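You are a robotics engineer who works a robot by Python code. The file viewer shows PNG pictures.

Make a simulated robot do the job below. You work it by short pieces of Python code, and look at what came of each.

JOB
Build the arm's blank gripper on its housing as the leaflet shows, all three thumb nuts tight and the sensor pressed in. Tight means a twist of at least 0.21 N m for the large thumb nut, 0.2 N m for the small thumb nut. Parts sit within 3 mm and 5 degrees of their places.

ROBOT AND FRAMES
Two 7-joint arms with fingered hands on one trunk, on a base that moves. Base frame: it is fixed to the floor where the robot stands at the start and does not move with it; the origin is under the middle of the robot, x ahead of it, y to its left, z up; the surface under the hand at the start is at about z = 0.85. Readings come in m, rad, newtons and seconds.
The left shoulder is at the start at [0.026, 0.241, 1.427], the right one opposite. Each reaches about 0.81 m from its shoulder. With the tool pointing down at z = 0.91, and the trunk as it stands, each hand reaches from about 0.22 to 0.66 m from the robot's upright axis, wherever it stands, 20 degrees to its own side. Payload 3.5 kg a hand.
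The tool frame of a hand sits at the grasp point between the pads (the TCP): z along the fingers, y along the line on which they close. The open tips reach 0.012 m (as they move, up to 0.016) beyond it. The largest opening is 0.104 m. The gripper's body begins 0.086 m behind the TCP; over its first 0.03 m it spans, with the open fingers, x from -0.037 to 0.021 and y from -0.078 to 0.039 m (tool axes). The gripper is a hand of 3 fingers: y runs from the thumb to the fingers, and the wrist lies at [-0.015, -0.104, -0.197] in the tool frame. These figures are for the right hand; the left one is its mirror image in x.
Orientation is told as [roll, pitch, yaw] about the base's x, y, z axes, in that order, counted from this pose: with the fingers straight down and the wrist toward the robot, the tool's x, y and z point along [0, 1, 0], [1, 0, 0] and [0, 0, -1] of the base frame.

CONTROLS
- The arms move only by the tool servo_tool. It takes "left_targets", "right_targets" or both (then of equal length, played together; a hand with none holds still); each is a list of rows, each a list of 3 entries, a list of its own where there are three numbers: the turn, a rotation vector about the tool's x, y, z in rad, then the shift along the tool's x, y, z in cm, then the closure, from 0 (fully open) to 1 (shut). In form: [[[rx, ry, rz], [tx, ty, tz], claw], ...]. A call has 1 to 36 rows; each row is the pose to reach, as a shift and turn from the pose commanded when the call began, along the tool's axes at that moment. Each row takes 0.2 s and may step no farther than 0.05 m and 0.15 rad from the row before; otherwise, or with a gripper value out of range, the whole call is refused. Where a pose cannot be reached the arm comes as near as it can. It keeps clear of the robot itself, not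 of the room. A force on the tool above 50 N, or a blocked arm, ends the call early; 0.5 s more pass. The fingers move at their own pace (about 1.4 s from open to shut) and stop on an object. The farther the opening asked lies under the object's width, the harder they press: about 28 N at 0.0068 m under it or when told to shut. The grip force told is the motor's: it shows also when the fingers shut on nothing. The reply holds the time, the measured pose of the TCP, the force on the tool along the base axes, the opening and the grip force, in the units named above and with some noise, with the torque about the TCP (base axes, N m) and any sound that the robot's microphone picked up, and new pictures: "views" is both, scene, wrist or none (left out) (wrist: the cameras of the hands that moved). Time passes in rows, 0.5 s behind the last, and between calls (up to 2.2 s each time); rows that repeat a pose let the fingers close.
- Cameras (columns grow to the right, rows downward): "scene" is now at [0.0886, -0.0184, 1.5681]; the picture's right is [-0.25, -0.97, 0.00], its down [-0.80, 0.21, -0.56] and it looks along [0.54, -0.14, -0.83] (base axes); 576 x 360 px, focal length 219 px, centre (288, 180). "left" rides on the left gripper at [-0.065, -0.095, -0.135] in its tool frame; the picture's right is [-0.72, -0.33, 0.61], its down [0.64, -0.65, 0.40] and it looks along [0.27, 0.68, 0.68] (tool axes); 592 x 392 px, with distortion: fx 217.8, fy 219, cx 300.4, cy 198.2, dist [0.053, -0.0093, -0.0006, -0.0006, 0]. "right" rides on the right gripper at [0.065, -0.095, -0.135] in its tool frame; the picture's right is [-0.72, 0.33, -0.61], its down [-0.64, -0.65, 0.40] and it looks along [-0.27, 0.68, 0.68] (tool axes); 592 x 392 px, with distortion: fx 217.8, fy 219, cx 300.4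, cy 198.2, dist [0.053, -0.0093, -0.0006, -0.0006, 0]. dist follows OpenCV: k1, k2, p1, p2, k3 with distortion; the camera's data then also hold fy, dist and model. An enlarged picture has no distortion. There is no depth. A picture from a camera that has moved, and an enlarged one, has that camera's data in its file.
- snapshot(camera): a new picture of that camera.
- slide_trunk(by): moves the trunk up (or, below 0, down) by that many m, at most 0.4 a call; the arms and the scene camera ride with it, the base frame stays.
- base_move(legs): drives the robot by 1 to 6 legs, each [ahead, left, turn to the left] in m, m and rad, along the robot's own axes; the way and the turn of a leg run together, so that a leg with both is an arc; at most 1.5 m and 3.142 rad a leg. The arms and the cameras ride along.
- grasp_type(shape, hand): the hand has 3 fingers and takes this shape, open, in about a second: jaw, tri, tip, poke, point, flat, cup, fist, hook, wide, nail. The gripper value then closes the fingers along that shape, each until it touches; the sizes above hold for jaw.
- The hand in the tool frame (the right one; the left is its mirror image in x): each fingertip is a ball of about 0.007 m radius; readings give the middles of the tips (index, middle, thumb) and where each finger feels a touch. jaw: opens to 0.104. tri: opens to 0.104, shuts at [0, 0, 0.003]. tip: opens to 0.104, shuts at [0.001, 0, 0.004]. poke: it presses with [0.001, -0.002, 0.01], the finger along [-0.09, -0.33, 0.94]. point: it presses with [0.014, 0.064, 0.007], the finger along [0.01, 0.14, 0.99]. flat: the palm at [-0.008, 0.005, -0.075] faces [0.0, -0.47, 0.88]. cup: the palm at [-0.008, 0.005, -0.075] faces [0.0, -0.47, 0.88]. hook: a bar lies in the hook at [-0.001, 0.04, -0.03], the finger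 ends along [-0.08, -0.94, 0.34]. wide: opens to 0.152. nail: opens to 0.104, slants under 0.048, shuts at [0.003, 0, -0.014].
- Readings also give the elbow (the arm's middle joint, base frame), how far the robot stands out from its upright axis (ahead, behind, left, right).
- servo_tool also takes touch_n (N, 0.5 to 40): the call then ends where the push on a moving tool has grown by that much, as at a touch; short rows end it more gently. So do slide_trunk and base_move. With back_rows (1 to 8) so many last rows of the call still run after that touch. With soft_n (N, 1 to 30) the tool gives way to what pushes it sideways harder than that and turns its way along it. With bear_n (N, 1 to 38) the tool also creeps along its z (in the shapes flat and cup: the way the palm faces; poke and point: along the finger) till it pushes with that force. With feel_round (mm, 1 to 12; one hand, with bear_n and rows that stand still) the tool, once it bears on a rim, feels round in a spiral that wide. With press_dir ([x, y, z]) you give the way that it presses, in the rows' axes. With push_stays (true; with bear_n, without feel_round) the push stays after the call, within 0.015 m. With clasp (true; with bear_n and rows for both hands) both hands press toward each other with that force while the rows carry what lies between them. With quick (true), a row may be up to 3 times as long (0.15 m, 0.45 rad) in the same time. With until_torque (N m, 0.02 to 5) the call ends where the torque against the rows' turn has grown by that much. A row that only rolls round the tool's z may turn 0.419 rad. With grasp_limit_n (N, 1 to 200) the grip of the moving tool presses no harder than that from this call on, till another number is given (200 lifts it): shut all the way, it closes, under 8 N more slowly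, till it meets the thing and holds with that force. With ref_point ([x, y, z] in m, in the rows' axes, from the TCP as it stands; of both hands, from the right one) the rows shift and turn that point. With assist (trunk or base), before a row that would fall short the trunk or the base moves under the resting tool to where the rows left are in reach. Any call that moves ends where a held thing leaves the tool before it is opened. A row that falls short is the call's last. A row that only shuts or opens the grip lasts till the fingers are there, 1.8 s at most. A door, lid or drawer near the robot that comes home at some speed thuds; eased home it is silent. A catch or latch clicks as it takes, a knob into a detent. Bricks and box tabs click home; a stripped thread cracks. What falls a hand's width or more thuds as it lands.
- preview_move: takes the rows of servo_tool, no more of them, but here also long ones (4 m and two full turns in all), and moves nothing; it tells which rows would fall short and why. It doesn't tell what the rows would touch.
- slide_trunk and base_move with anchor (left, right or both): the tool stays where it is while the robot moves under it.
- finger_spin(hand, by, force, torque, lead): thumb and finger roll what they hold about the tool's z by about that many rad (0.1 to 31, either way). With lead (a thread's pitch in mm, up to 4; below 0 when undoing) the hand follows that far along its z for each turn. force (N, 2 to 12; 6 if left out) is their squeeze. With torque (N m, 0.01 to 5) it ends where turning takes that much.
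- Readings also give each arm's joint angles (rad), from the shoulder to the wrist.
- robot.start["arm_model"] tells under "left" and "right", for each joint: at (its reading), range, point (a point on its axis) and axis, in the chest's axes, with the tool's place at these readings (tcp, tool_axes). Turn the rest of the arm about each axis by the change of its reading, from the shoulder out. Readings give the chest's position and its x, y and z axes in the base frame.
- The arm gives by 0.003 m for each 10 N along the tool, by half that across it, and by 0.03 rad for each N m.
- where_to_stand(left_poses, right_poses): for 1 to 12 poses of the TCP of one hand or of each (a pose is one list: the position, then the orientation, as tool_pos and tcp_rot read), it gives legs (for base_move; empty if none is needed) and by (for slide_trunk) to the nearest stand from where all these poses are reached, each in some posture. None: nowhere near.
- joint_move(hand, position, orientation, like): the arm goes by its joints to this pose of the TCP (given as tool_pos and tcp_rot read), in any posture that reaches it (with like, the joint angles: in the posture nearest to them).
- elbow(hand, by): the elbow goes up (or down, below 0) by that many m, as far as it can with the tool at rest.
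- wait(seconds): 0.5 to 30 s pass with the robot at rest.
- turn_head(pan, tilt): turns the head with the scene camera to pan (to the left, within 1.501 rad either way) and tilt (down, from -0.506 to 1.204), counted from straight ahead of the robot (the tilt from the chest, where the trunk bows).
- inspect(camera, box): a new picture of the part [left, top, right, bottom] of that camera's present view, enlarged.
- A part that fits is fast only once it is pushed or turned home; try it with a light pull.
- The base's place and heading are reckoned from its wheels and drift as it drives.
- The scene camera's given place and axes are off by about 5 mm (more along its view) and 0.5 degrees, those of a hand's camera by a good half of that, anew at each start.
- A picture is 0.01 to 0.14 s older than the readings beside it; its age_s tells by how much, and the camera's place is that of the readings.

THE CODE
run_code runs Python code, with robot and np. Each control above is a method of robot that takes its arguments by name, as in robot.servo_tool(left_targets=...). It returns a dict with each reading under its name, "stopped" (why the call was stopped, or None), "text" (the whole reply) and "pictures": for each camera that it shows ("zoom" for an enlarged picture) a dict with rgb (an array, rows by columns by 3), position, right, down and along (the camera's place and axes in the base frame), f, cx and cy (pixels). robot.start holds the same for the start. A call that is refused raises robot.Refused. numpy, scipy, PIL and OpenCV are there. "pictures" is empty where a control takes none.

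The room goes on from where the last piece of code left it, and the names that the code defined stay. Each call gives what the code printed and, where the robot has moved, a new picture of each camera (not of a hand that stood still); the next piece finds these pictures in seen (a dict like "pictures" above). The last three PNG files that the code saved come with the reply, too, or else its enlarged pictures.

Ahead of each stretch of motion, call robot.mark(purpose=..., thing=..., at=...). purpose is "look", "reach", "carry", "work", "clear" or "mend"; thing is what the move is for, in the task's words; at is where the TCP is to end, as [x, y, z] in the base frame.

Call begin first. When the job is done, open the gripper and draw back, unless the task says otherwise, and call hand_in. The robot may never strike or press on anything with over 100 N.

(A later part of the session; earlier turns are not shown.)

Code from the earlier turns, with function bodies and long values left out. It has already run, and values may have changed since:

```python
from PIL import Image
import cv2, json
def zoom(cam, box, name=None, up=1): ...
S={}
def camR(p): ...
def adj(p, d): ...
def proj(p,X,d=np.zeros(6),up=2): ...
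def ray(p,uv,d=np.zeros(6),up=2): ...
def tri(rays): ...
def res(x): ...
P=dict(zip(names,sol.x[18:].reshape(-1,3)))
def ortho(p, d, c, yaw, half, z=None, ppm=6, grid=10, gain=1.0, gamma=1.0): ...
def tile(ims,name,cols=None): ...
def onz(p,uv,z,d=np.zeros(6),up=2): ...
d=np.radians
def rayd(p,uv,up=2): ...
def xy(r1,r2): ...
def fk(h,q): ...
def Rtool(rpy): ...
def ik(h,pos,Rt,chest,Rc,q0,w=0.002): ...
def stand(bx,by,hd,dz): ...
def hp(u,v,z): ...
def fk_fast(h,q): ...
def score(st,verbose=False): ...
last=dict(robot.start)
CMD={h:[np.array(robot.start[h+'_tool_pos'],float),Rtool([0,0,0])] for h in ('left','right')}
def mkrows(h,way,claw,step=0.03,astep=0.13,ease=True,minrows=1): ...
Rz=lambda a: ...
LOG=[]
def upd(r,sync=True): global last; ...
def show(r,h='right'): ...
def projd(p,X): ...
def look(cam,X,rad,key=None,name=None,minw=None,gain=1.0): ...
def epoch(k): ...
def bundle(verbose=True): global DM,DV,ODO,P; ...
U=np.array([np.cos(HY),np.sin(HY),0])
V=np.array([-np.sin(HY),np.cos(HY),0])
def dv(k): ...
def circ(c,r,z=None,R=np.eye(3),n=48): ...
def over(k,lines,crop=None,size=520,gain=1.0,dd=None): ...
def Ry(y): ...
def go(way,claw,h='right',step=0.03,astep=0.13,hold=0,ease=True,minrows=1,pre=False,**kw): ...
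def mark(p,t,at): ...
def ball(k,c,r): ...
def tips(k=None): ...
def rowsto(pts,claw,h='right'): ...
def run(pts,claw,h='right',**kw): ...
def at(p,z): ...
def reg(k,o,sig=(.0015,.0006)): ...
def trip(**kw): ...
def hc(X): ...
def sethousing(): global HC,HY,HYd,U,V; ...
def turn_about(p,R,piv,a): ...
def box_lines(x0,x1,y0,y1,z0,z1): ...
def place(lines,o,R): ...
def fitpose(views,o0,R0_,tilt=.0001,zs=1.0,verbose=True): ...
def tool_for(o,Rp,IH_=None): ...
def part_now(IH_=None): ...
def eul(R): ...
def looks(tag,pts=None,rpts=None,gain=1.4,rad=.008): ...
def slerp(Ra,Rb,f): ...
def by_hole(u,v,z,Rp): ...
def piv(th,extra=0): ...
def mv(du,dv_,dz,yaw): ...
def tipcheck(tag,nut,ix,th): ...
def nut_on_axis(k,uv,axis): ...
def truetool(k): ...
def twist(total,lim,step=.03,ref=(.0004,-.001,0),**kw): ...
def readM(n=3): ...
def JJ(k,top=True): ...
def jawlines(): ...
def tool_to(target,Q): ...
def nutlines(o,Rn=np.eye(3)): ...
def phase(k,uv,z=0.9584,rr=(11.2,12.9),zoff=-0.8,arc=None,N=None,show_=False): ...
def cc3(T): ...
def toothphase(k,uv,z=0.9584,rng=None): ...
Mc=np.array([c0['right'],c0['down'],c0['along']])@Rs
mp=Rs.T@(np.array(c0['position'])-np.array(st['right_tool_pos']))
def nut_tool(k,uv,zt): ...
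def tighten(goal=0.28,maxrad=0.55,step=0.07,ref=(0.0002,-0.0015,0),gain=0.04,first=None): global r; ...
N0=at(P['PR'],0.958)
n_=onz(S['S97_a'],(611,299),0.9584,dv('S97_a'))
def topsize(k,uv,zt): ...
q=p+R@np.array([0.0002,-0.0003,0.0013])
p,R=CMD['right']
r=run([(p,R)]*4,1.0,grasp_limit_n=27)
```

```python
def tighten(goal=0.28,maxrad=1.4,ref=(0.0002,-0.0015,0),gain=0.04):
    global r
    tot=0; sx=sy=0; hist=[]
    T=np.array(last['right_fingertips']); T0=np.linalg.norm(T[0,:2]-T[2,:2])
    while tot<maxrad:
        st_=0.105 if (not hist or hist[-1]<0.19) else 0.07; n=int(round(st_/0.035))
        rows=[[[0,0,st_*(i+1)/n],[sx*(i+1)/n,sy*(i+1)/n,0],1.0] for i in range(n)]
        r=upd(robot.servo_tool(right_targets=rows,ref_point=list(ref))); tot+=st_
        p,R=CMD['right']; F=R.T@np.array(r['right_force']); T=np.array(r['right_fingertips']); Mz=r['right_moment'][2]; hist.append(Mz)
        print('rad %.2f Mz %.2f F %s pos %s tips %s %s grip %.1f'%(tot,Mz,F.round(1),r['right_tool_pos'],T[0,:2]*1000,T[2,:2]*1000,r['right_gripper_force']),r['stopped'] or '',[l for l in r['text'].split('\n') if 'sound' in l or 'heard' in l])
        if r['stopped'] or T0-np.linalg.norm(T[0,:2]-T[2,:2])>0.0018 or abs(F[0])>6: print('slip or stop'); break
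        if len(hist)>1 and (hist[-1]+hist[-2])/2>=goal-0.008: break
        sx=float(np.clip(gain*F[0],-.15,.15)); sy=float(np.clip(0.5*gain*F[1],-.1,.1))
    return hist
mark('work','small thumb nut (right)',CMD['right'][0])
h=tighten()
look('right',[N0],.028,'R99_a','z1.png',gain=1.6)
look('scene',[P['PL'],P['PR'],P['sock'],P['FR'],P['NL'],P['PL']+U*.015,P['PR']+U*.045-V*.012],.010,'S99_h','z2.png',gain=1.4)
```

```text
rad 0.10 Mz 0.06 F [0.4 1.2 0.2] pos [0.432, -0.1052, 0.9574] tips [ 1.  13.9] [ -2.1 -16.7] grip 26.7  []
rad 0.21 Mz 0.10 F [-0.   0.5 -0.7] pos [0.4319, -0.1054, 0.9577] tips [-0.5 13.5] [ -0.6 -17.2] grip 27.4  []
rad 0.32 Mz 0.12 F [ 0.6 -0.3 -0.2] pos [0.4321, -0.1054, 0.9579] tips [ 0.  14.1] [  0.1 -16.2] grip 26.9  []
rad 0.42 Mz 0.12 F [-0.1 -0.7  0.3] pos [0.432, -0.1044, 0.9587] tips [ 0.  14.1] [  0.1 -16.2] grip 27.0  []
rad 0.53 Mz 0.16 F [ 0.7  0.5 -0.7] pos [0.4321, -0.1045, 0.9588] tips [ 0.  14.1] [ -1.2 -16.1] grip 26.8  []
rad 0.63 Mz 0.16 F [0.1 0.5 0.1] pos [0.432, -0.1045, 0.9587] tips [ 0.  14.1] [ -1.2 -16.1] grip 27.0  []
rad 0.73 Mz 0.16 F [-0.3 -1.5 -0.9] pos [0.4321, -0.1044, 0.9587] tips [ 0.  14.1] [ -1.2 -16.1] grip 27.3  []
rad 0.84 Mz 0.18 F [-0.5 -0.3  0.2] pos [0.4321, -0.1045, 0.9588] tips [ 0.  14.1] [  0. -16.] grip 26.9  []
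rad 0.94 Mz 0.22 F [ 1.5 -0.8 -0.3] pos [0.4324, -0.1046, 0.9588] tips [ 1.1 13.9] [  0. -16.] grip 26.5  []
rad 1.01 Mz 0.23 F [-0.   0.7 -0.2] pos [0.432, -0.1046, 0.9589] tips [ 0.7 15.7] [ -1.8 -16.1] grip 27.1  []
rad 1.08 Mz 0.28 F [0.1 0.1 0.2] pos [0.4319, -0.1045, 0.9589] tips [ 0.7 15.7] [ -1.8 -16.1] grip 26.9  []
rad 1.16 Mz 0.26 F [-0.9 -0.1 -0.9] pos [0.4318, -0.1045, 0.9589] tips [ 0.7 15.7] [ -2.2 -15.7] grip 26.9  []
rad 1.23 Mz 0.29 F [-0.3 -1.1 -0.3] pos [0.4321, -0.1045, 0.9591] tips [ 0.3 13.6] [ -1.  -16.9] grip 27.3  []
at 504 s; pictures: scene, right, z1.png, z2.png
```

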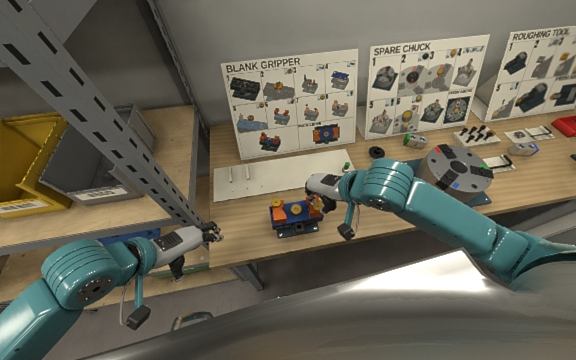

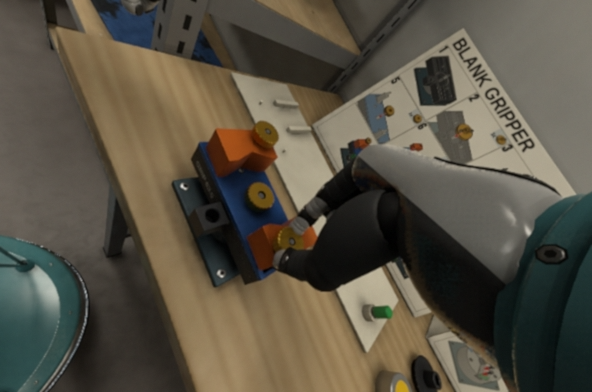

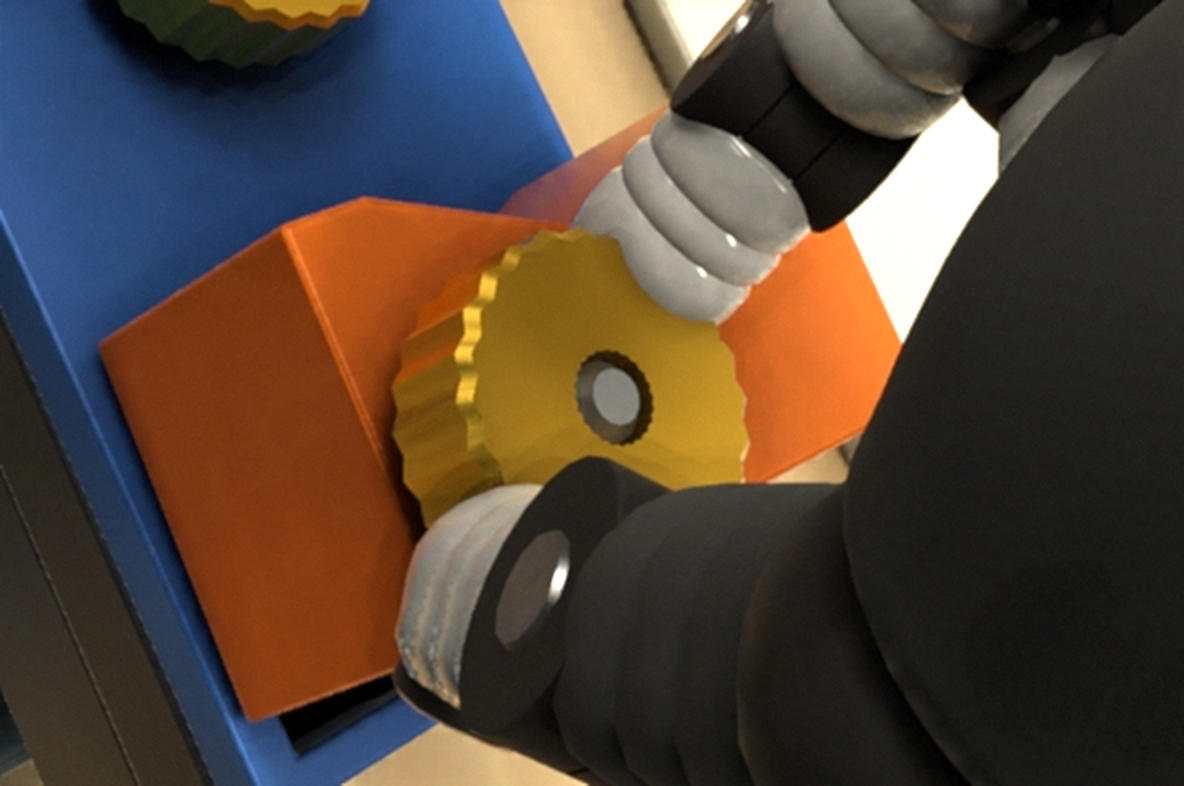

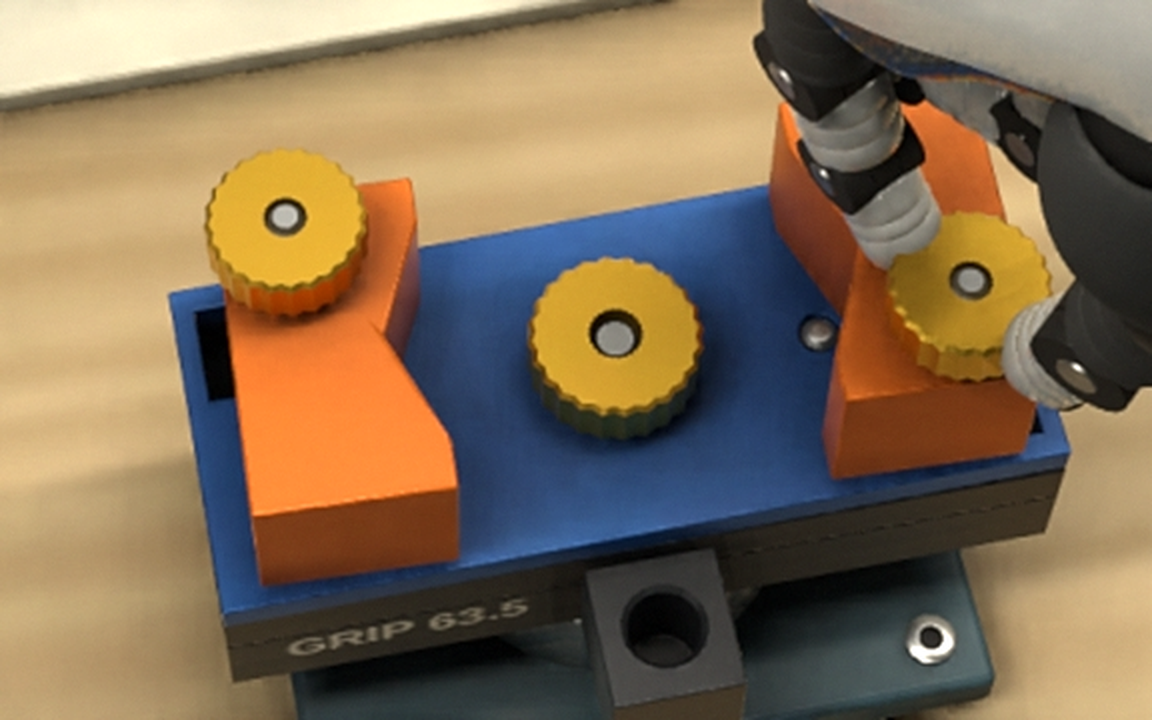

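```python
p,R=CMD['right']
mark('mend','orange jaws',p-V*0.008)
r=run([(p,R)],0.66)
p,R=CMD['right']
piv=p+R@np.array([0.0002,-0.0015,0])
a1=d(103.5)-last['right_tcp_rot'][2]
way=[turn_about(p+[0,0,.0008],R,piv,a1*f) for f in (0.33,0.66,1)]
r=go(way,0.66,hold=1)
look('right',[N0],.028,'R100_a','z1.png',gain=1.7)
look('scene',[P['PL'],P['PR'],P['sock'],P['FR'],P['NL'],P['PL']+U*.015,P['PR']+U*.045-V*.012],.010,'S100_h','z2.png',gain=1.4)
print(r['right_fingertips'])
```

```text
t 505.8 stop None pos [0.4321, -0.1046, 0.9591] rot [ 0.06  0.34 45.03] F [0.5, -0.4, 0.0] M [0.01, 0.01, 0.0] gap 0.0363 grip 0.0
   | right joints allow a turn about the tool's z of: [1.222, -4.189]
t 508.2 stop None pos [0.4309, -0.1045, 0.9593] rot [ -0.06   0.23 103.59] F [-0.4, 0.6, -0.4] M [0.01, 0.04, 0.0] gap 0.0361 grip 0.0
   | right joints allow a turn about the tool's z of: [2.269, -3.316]
[[-0.0001, 0.0251, 0.0037], [-0.0092, -0.0039, -0.0471], [0.0009, -0.0255, 0.0029]]
at 508 s; pictures: scene, right, z1.png, z2.png
```

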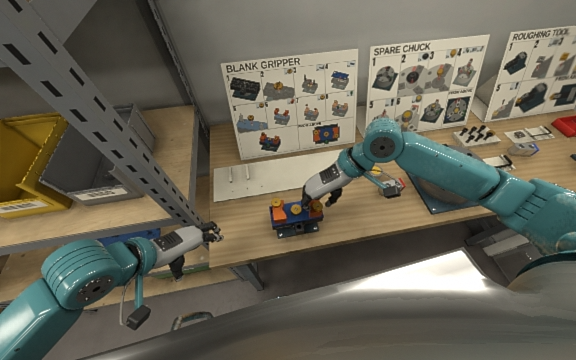

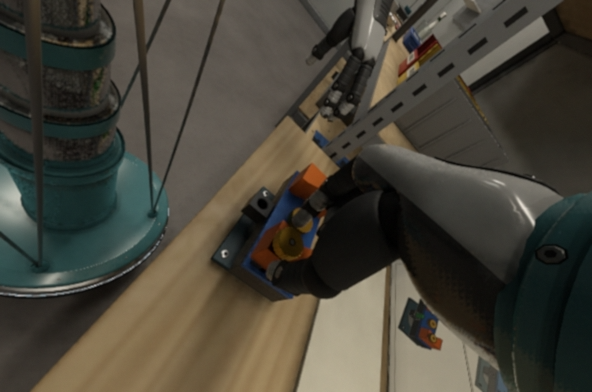

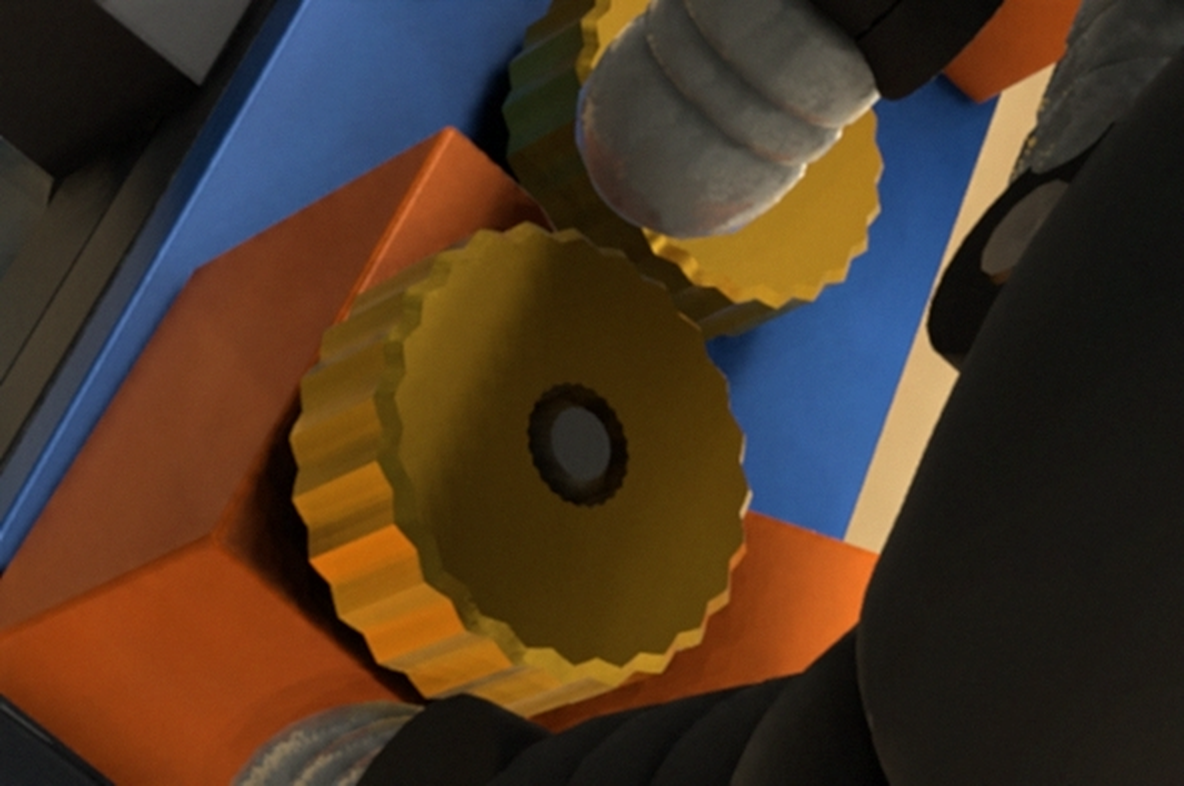

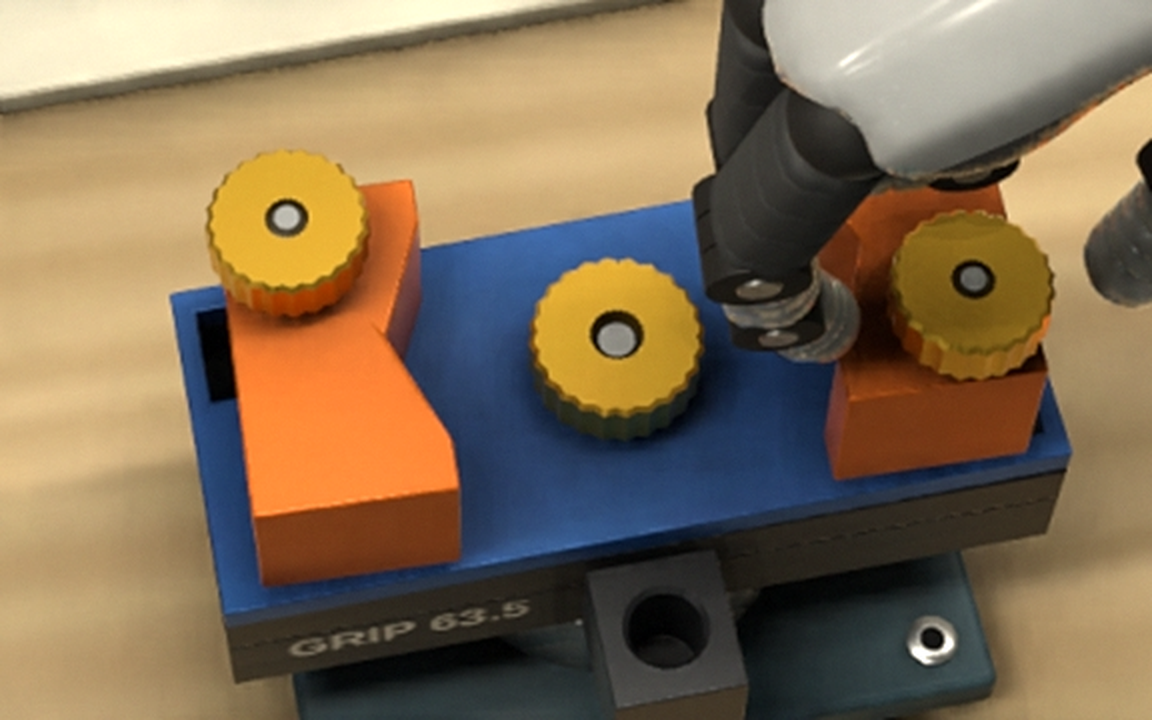

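```python
from scipy import ndimage as ndi
def hole(k,uv,w=45):
    im=cv2.resize(S[k]['rgb'],None,fx=2,fy=2,interpolation=cv2.INTER_CUBIC).astype(float); x,y=int(uv[0]),int(uv[1])
    c=im[y-w:y+w,x-w:x+w]; yel=c[...,0]-c[...,2]; th_=0.5*np.percentile(yel,70)
    m=ndi.binary_fill_holes(yel<th_); lab,n=ndi.label(m); best=None
    for i in range(1,n+1):
        a=(lab==i); cy,cx=ndi.center_of_mass(a)
        if a.sum()>500 and not(a[0].any() or a[-1].any() or a[:,0].any() or a[:,-1].any()): best=(x-w+cx+.5,y-w+cy+.5)
    return best
P['nutTop']=at(P['stud'],0.9285)
def posts(tag,save='z2.png'):
    k='S%s_h'%tag
    if k not in S: look('scene',[hp(16,54,.958),hp(-16,-54,.958),P['sock'],P['FR'],P['NL'],hp(31,54,.958),hp(29,-66,.958)],.010,k,save,gain=1.4)
    DV['S%s'%tag]=DM[0]*1; c=hole(k,proj(S[k],P['nutTop'],DM[0]))
    X0=onz(S[k],c,0.9285,DM[0]); out=[]
    for g in (hp(16,52,.9584),hp(-16,-53,.9584)):
        c=hole(k,proj(S[k],g,DM[0])); out.append(None if c is None else hc(onz(S[k],c,0.9584,DM[0]))-hc(X0)*[1,1,0])
    print(tag,'centre',hc(X0),'left',out[0],'right',out[1]); return out
for t in (90,99,100): posts(t)
print(nut_tool('R100_a',(578,444),1).round(1))
```

```text
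90 centre [  0.12   0.14 928.5 ] left [ 15.45  50.05 958.4 ] right None
99 centre [  0.17   0.1  928.5 ] left [ 15.37  50.16 958.4 ] right [-15.81 -51.53 958.4 ]
100 centre [ -0.     0.02 928.5 ] left [ 15.41  50.19 958.4 ] right [-15.45 -51.97 958.4 ]
[-0.2 -3.   1. ]
at 508 s; pictures: none, as the robot has not moved
```

```python
p,R=CMD['right']
ds=[.002,.004,.0055,.0065,.0075,.0085,.0093,.0093,.0093]
r=run([(p-V*s-[0,0,min(s,.004)*0.15],R) for s in ds],0.66,touch_n=7); print(r.get('right_mean force'))
o=posts(101)
```

```text
t 510.2 stop None pos [0.433, -0.1134, 0.9584] rot [ -0.06   0.29 103.48] F [-0.6, 0.7, -1.0] M [-0.02, 0.0, 0.0] gap 0.0359 grip 0.1
   | right_touch: [[-0.0008, 0.0193, 0.0033], -, -]
   | right joints allow a turn about the tool's z of: [2.269, -3.316]
[0.03, 0.96, -0.36]
101 centre [  0.06   0.19 928.5 ] left [ 15.36  50.12 958.4 ] right [-15.04 -52.01 958.4 ]
at 510 s; pictures: scene, right, z2.png
```

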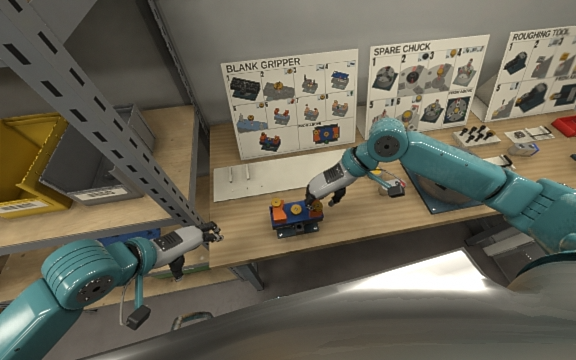

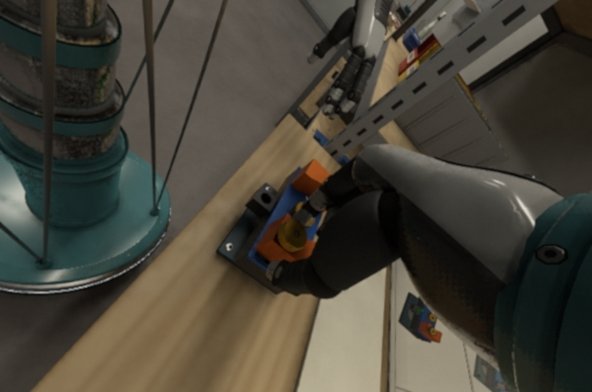

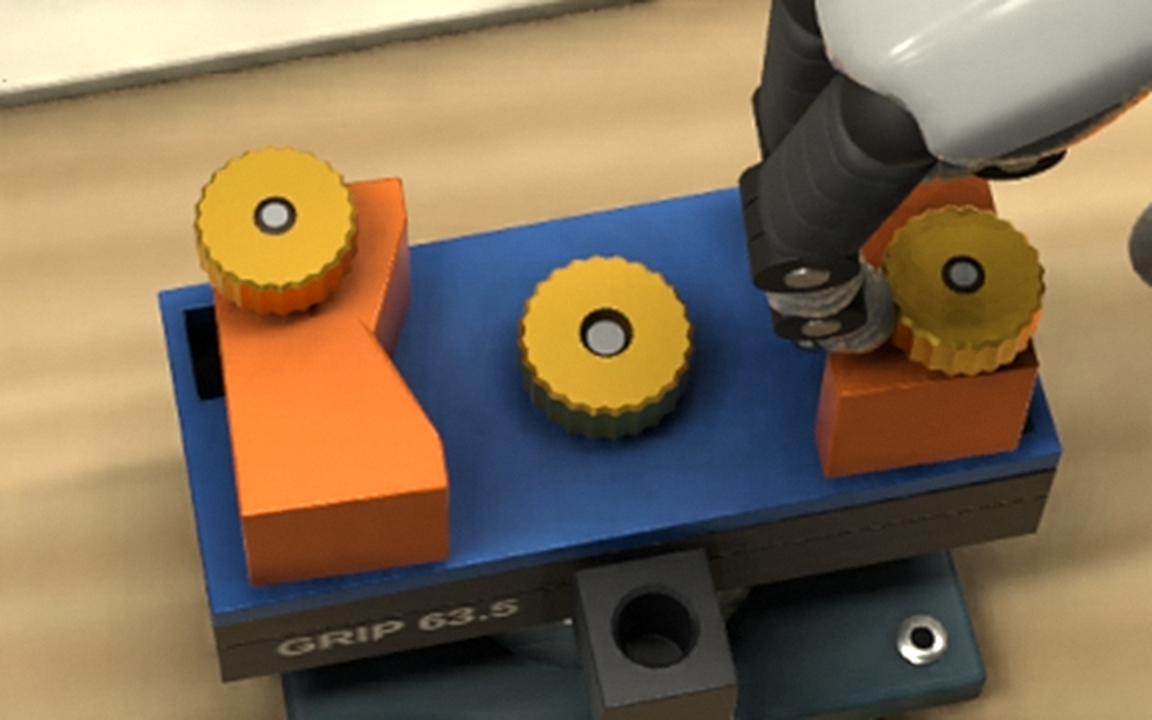

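```python
print(last['right_fingertips'], last['right_force'], last.get('right_touch'))
looks(102,[hp(-16,-52,.9584),hp(-16,-30,.9584),hp(-16,-70,.93),hp(-16,-52,.975)],rad=.015)
for l in LOG[-4:]: print(l['t'],l['stopped'],l['right_tool_pos'],l['right_force'],l['right_finger_gap'])
```

```text
[[0.0001, 0.0255, 0.0036], [-0.0092, -0.0039, -0.0471], [0.0009, -0.0255, 0.0029]] [-0.6, 0.7, -1.0] [[-0.0008, 0.0193, 0.0033], None, None]
503.7 None [0.4321, -0.1045, 0.9591] [-0.6, -1.0, 0.3] 0.0153
505.8 None [0.4321, -0.1046, 0.9591] [0.5, -0.4, 0.0] 0.0363
508.2 None [0.4309, -0.1045, 0.9593] [-0.4, 0.6, -0.4] 0.0361
510.2 None [0.433, -0.1134, 0.9584] [-0.6, 0.7, -1.0] 0.0359
at 510 s; pictures: z1.png, z2.png, z3.png
```

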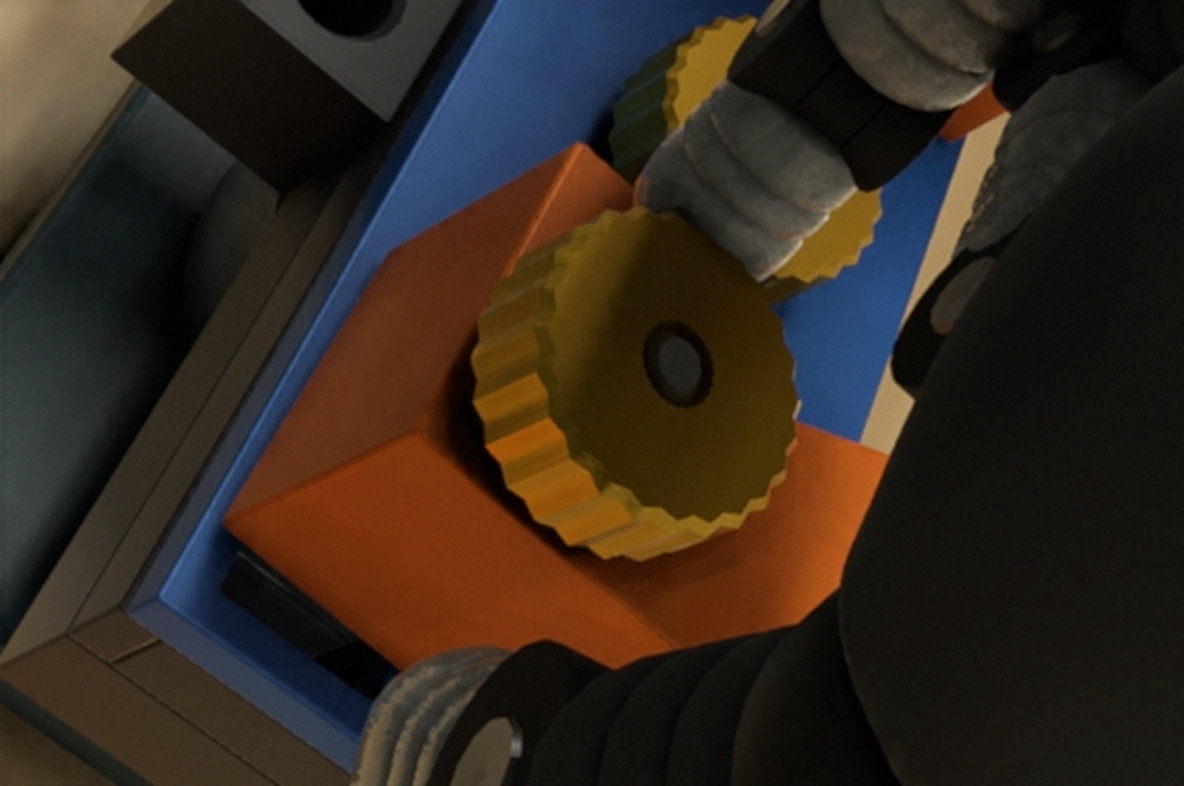

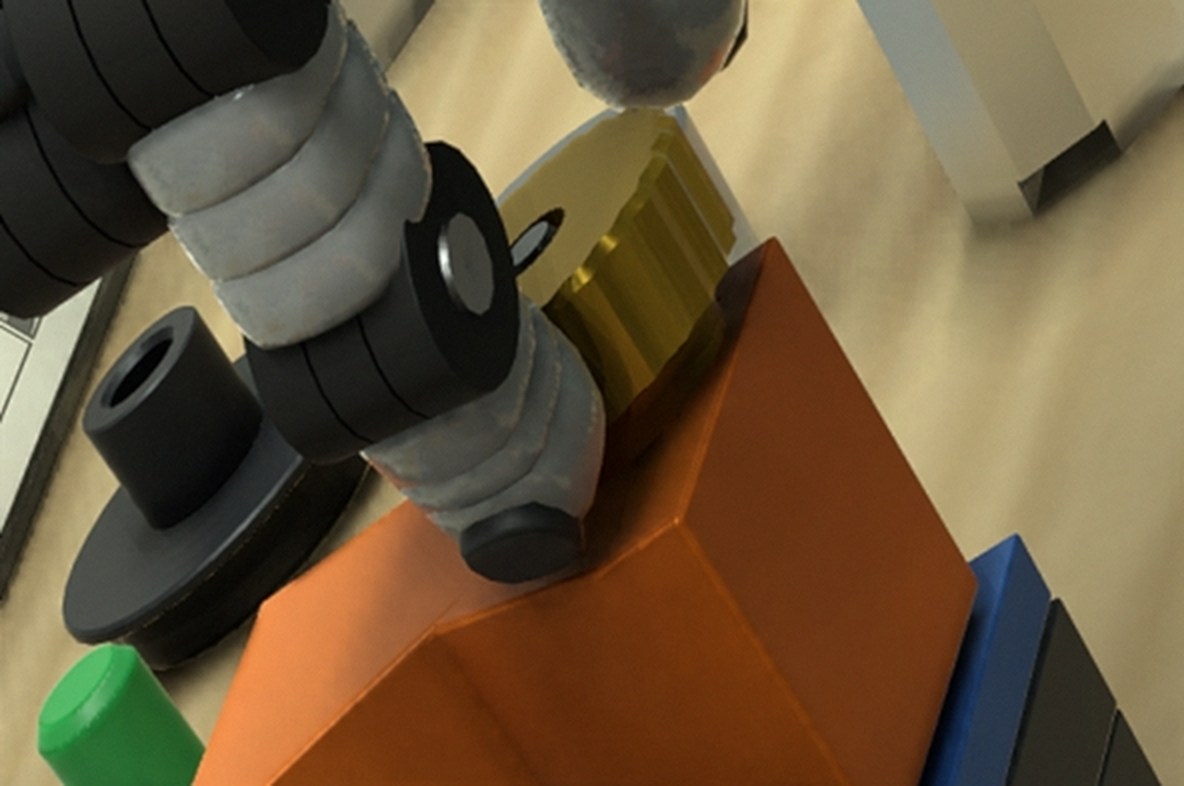

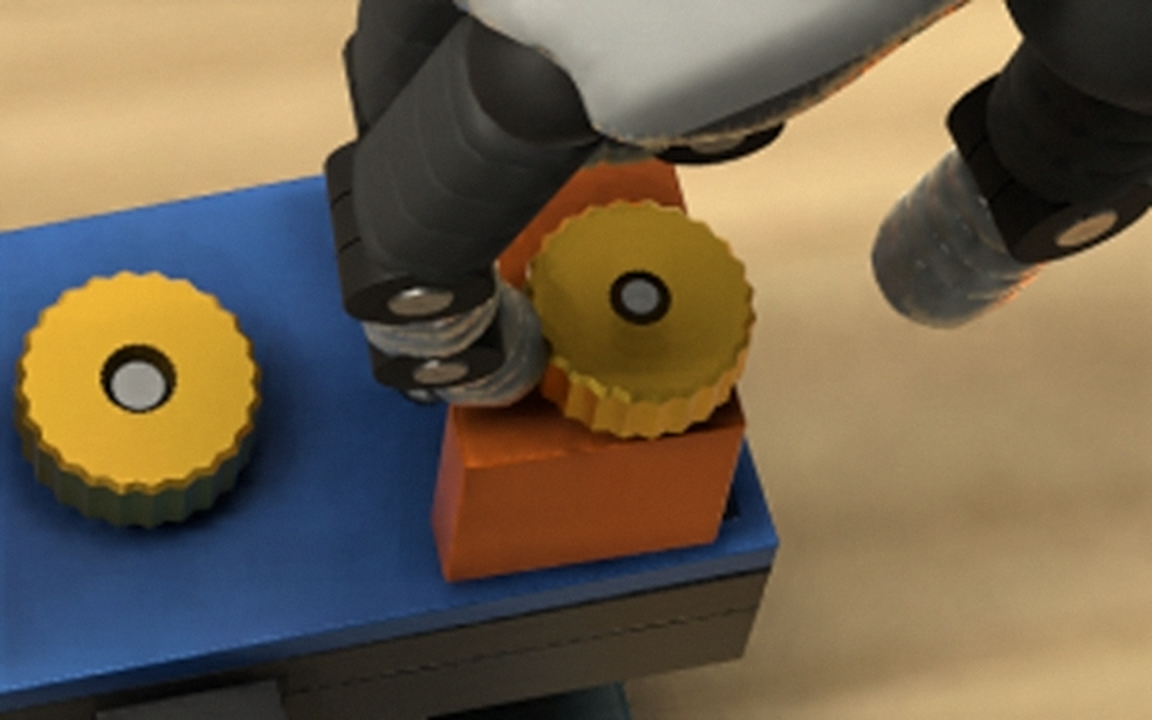

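```python
p,R=CMD['right']
tgt=p-V*0.0035
mark('mend','orange jaws',tgt)
r=go([(tgt,R)],0.66,step=.0009,ease=False,hold=2,touch_n=7)
print(r.get('right_mean force'))
posts(102)
```

```text
t 511.6 stop None pos [0.4326, -0.1151, 0.9595] rot [  0.     0.11 103.48] F [-2.1, 4.9, -0.9] M [-0.01, 0.0, 0.02] gap 0.0371 grip 0.0
   | right_touch: [[-0.0003, 0.0216, 0.0041], -, -]
   | right joints allow a turn about the tool's z of: [2.269, -3.316]
[-1.54, 3.48, -0.84]
102 centre [ -0.11   0.04 928.5 ] left [ 15.42  50.36 958.4 ] right [-15.63 -52.45 958.4 ]
at 512 s; pictures: scene, z2.png
```

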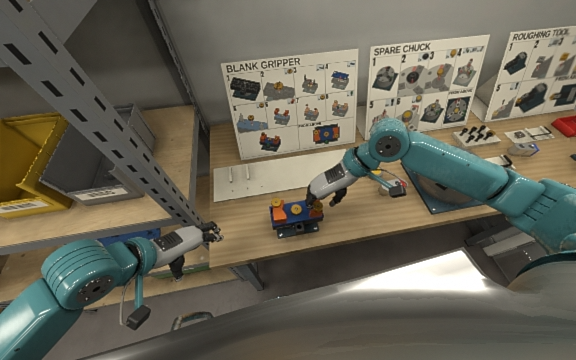

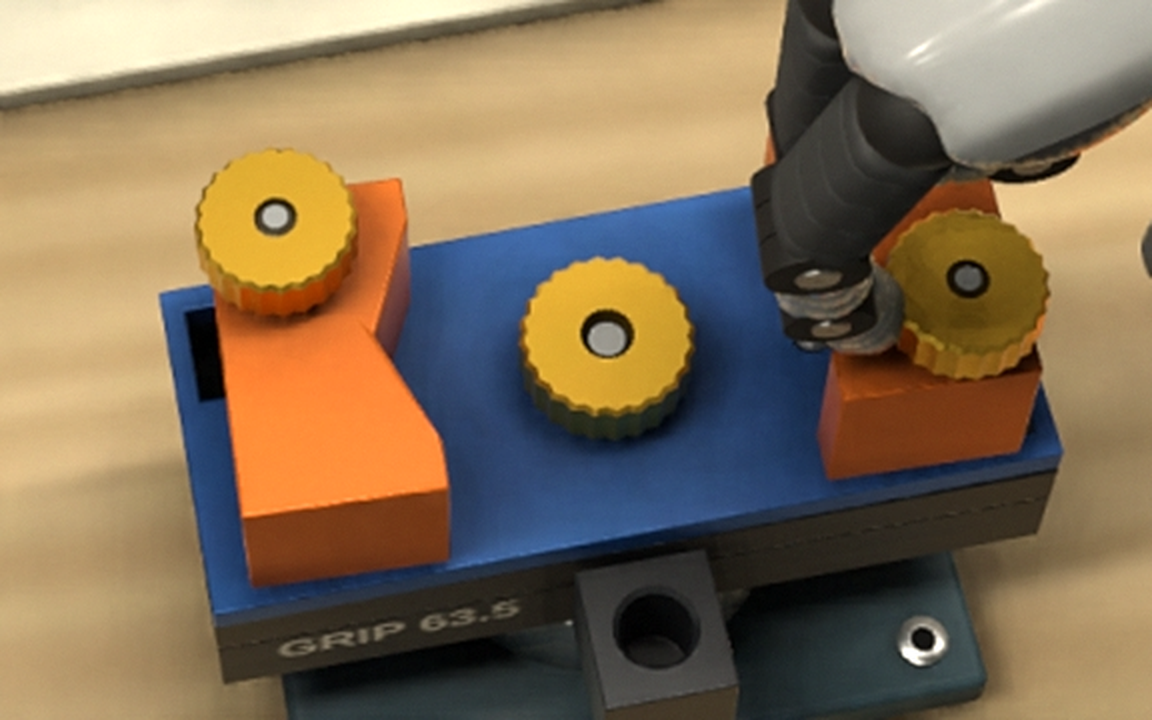

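```python
p,R=CMD['right']
tgt=p-V*0.004
mark('mend','orange jaws',tgt)
r=go([(tgt,R)],0.66,step=.0009,ease=False,hold=2,touch_n=6)
print(r.get('right_mean force'))
posts(103)
```

```text
t 513.5 stop None pos [0.4343, -0.1178, 0.9586] rot [ -0.06   0.11 103.59] F [-1.4, 2.9, 1.5] M [0.01, 0.01, 0.0] gap 0.0346 grip 0.0
   | right_touch: [[-0.0014, 0.0195, 0.0039], -, -]
   | right joints allow a turn about the tool's z of: [2.443, -3.316]
[-1.63, 3.49, -0.55]
103 centre [ -0.02  -0.   928.5 ] left None right None
at 514 s; pictures: scene, right, z2.png
```

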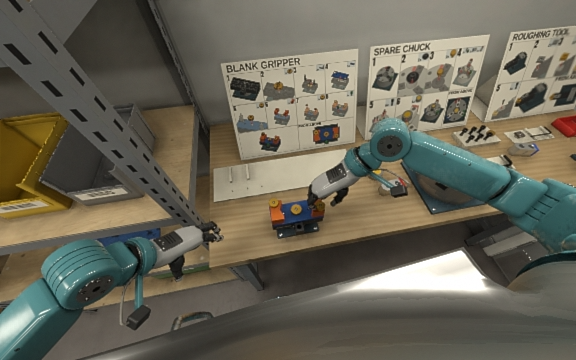

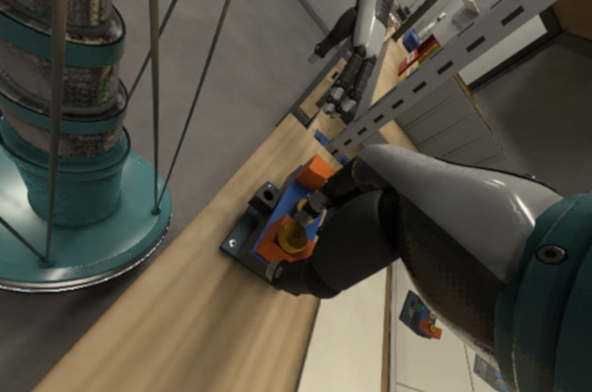

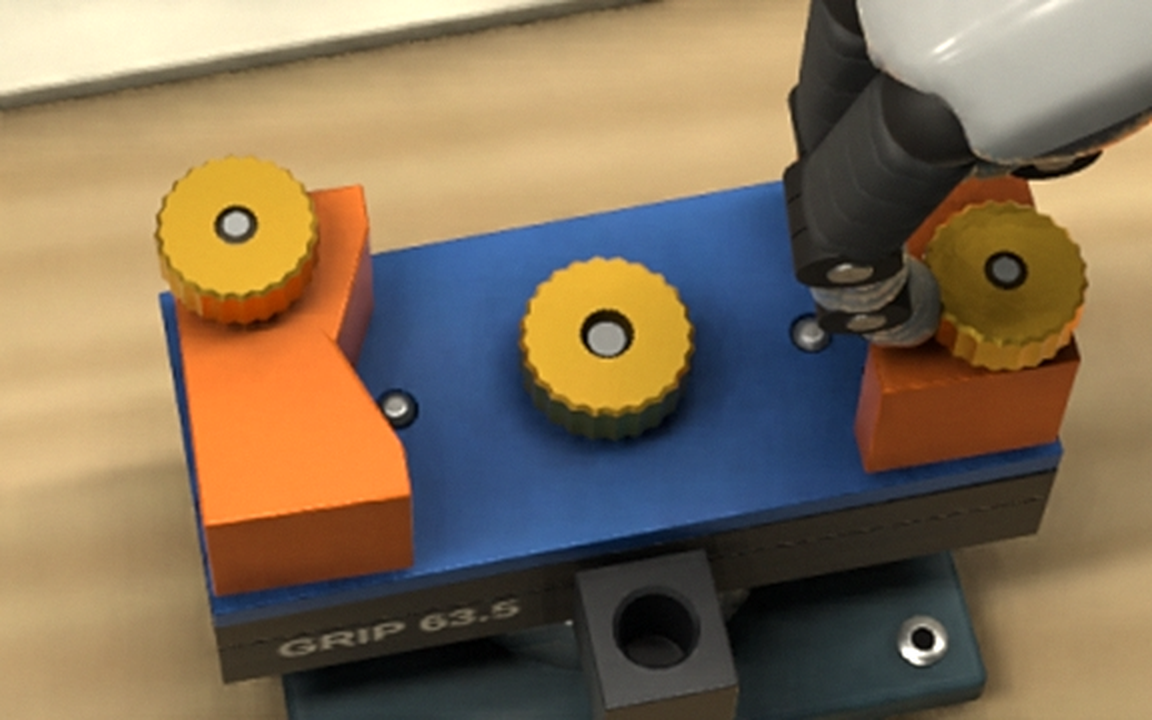

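```python
def posts(tag,g=(52,-53),save='z2.png'):
    k='S%s_h'%tag
    if k not in S: look('scene',[hp(16,54,.958),hp(-16,-54,.958),P['sock'],P['FR'],P['NL'],hp(31,54,.958),hp(29,-66,.958)],.010,k,save,gain=1.4)
    DV['S%s'%tag]=DM[0]*1; c=hole(k,proj(S[k],P['nutTop'],DM[0]))
    X0=onz(S[k],c,0.9285,DM[0]); out=[]
    for gg in (hp(16,g[0],.9584),hp(-16,g[1],.9584)):
        c=hole(k,proj(S[k],gg,DM[0])); out.append(None if c is None else hc(onz(S[k],c,0.9584,DM[0]))-hc(X0)*[1,1,0])
    print(tag,'centre',hc(X0),'left',out[0],'right',out[1]); return out
posts(103,(56.5,-58.5))
print([k for k in S if k.startswith('S') ][-40:])
print([k for k in S if not k[0] in 'SLR' or not k[1].isdigit()])
```

```text
103 centre [ -0.02  -0.   928.5 ] left [ 15.23  56.53 958.4 ] right [-15.35 -58.62 958.4 ]
['S67_h', 'S68_a', 'S69_a', 'S70_a', 'S71_a', 'S72_a', 'S73_a', 'S74_a', 'S75_a', 'S76_a', 'S76_h', 'S77_a', 'S78_a', 'S79_a', 'S81_h', 'S81_a', 'S82_a', 'S83_a', 'S84_a', 'S85_a', 'S86_a', 'S87_a', 'S88_a', 'S89_a', 'S90_h', 'S90_a', 'S91_a', 'S92_a', 'S93_a', 'S94_a', 'S95_a', 'S96_a', 'S97_a', 'S98_a', 'S99_h', 'S100_h', 'S101_h', 'S102_a', 'S102_h', 'S103_h']
['L_house', 'L_mat', 'L_cover', 'R_house', 'R_mat', 'R_cover', 'S_house', 'S_mat', 'S_cover', 'S_jaws', 'R_jaws', 'S_shelf', 'L_shelf', 'L_nuts']
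at 514 s; pictures: none, as the robot has not moved
```

```python
z=robot.inspect(camera='scene',box=[296,116,360,156])['pictures']['zoom']
Image.fromarray(z['rgb']).resize((1152,720),Image.LANCZOS).save('z1.png')
S['leaf_top']=dict(z)
z=robot.inspect(camera='scene',box=[236,122,300,162])['pictures']['zoom']
Image.fromarray(z['rgb']).resize((1152,720),Image.LANCZOS).save('z2.png')
z=robot.inspect(camera='scene',box=[216,46,376,166])['pictures']['zoom']
Image.fromarray(z['rgb']).resize((z['rgb'].shape[1]*2,z['rgb'].shape[0]*2),Image.LANCZOS).save('z3.png')
import os; print(os.listdir('.'))
```

```text
['now.json', '.link', '.new', '.mark', '.shown', 'z3.png', 'z1.png', 'printed.txt', 'pics', 'z2.png']
at 514 s; pictures: z1.png, z2.png, z3.png
```

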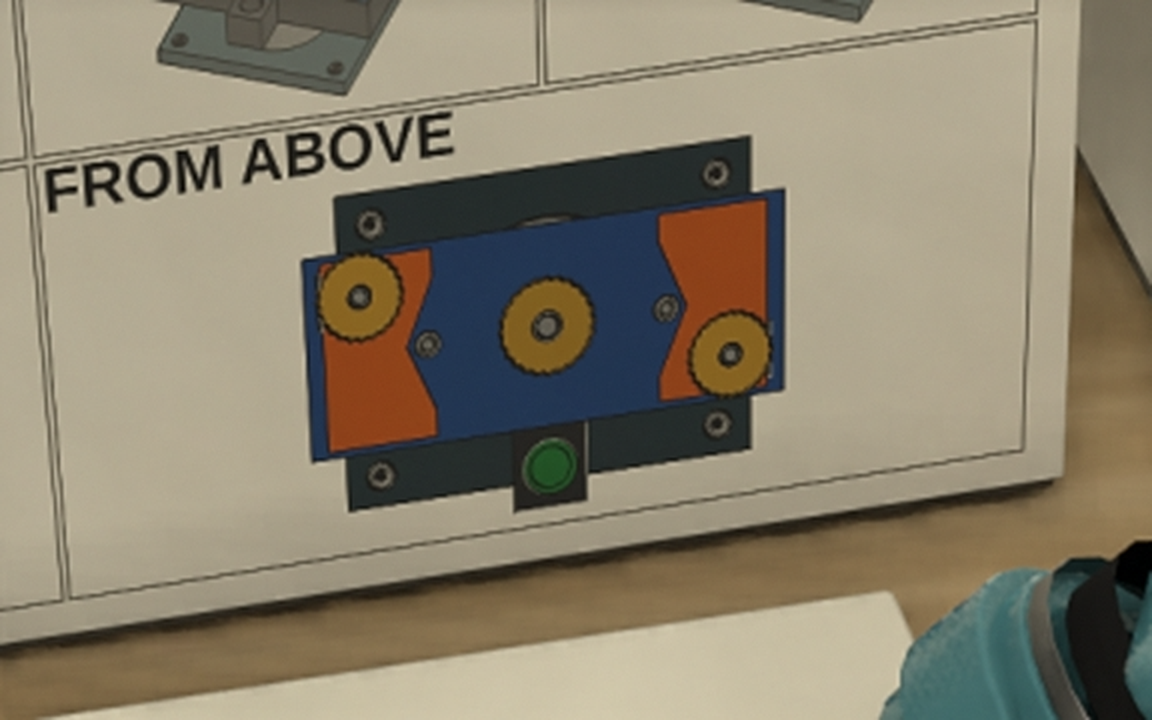

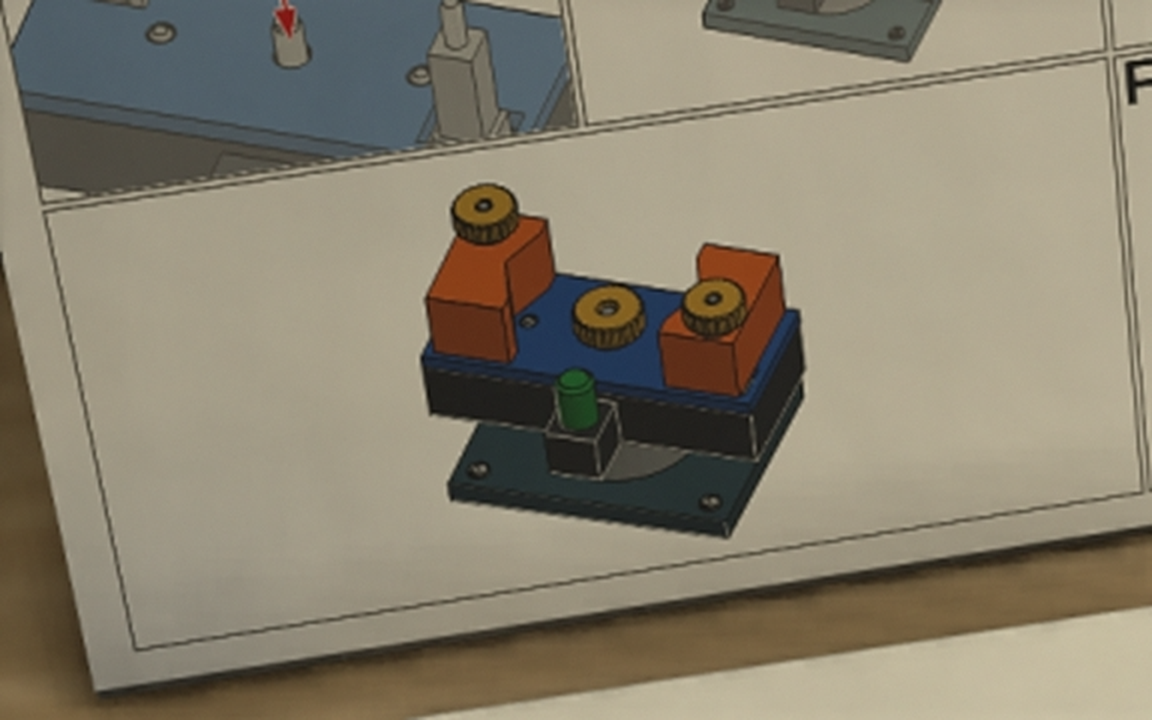

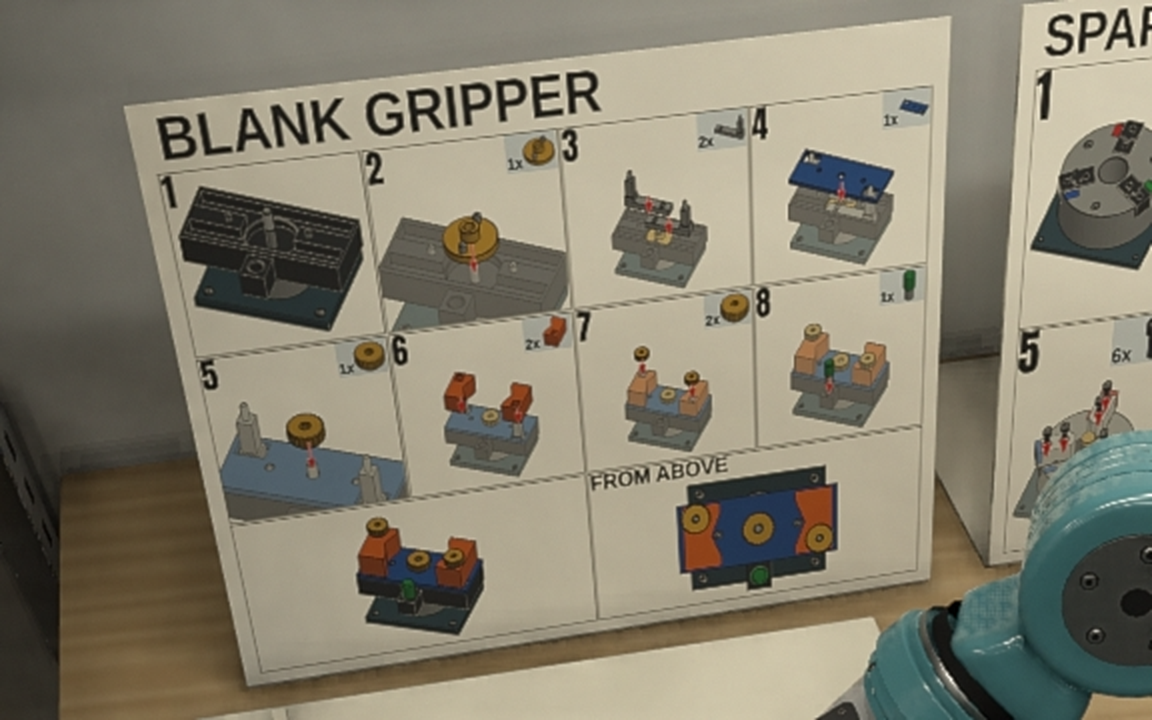

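```python
import cv2
Hm=cv2.getPerspectiveTransform(np.float32([(302,260),(785,188),(783,389),(312,461)]),np.float32([(29,70),(29,-70),(-29,-70),(-29,70)]))
print(cv2.perspectiveTransform(np.float32([[(359,296),(730,354),(547,326),(428,344),(666,308),(549,465)]]),Hm))
p,R=CMD['right']
tgt=p+V*0.0145
mark('mend','orange jaws',tgt)
pts=[(p+V*s/1000,R) for s in (3,7,10,11.5,12.5,13.5,14.5,14.5,14.5,14.5)]
r=run(pts,0.66,touch_n=9)
print(r.get('right_mean force'),r['right_fingertips'])
posts(104,(56.5,-56.5))
```

```text
[[[ 16.4905  54.1562]
  [-16.3105 -54.0796]
  [ -0.133   -0.1158]
  [ -0.1419  34.7418]
  [ -0.1241 -35.1297]
  [-40.9278   0.0993]]]
t 515.7 stop None pos [0.4318, -0.1062, 0.9591] rot [ -0.06   0.29 103.48] F [-0.2, 0.8, 1.3] M [0.04, -0.01, 0.01] gap 0.0347 grip 0.1
   | right joints allow a turn about the tool's z of: [2.269, -3.316]
[-0.14, -0.38, 0.29] [[-0.0002, 0.0239, 0.0035], [-0.0092, -0.0039, -0.0471], [0.0009, -0.0255, 0.0029]]
104 centre [ -0.08  -0.   928.5 ] left [ 15.24  56.52 958.4 ] right [-15.57 -58.38 958.4 ]
at 516 s; pictures: scene, right, z2.png
```

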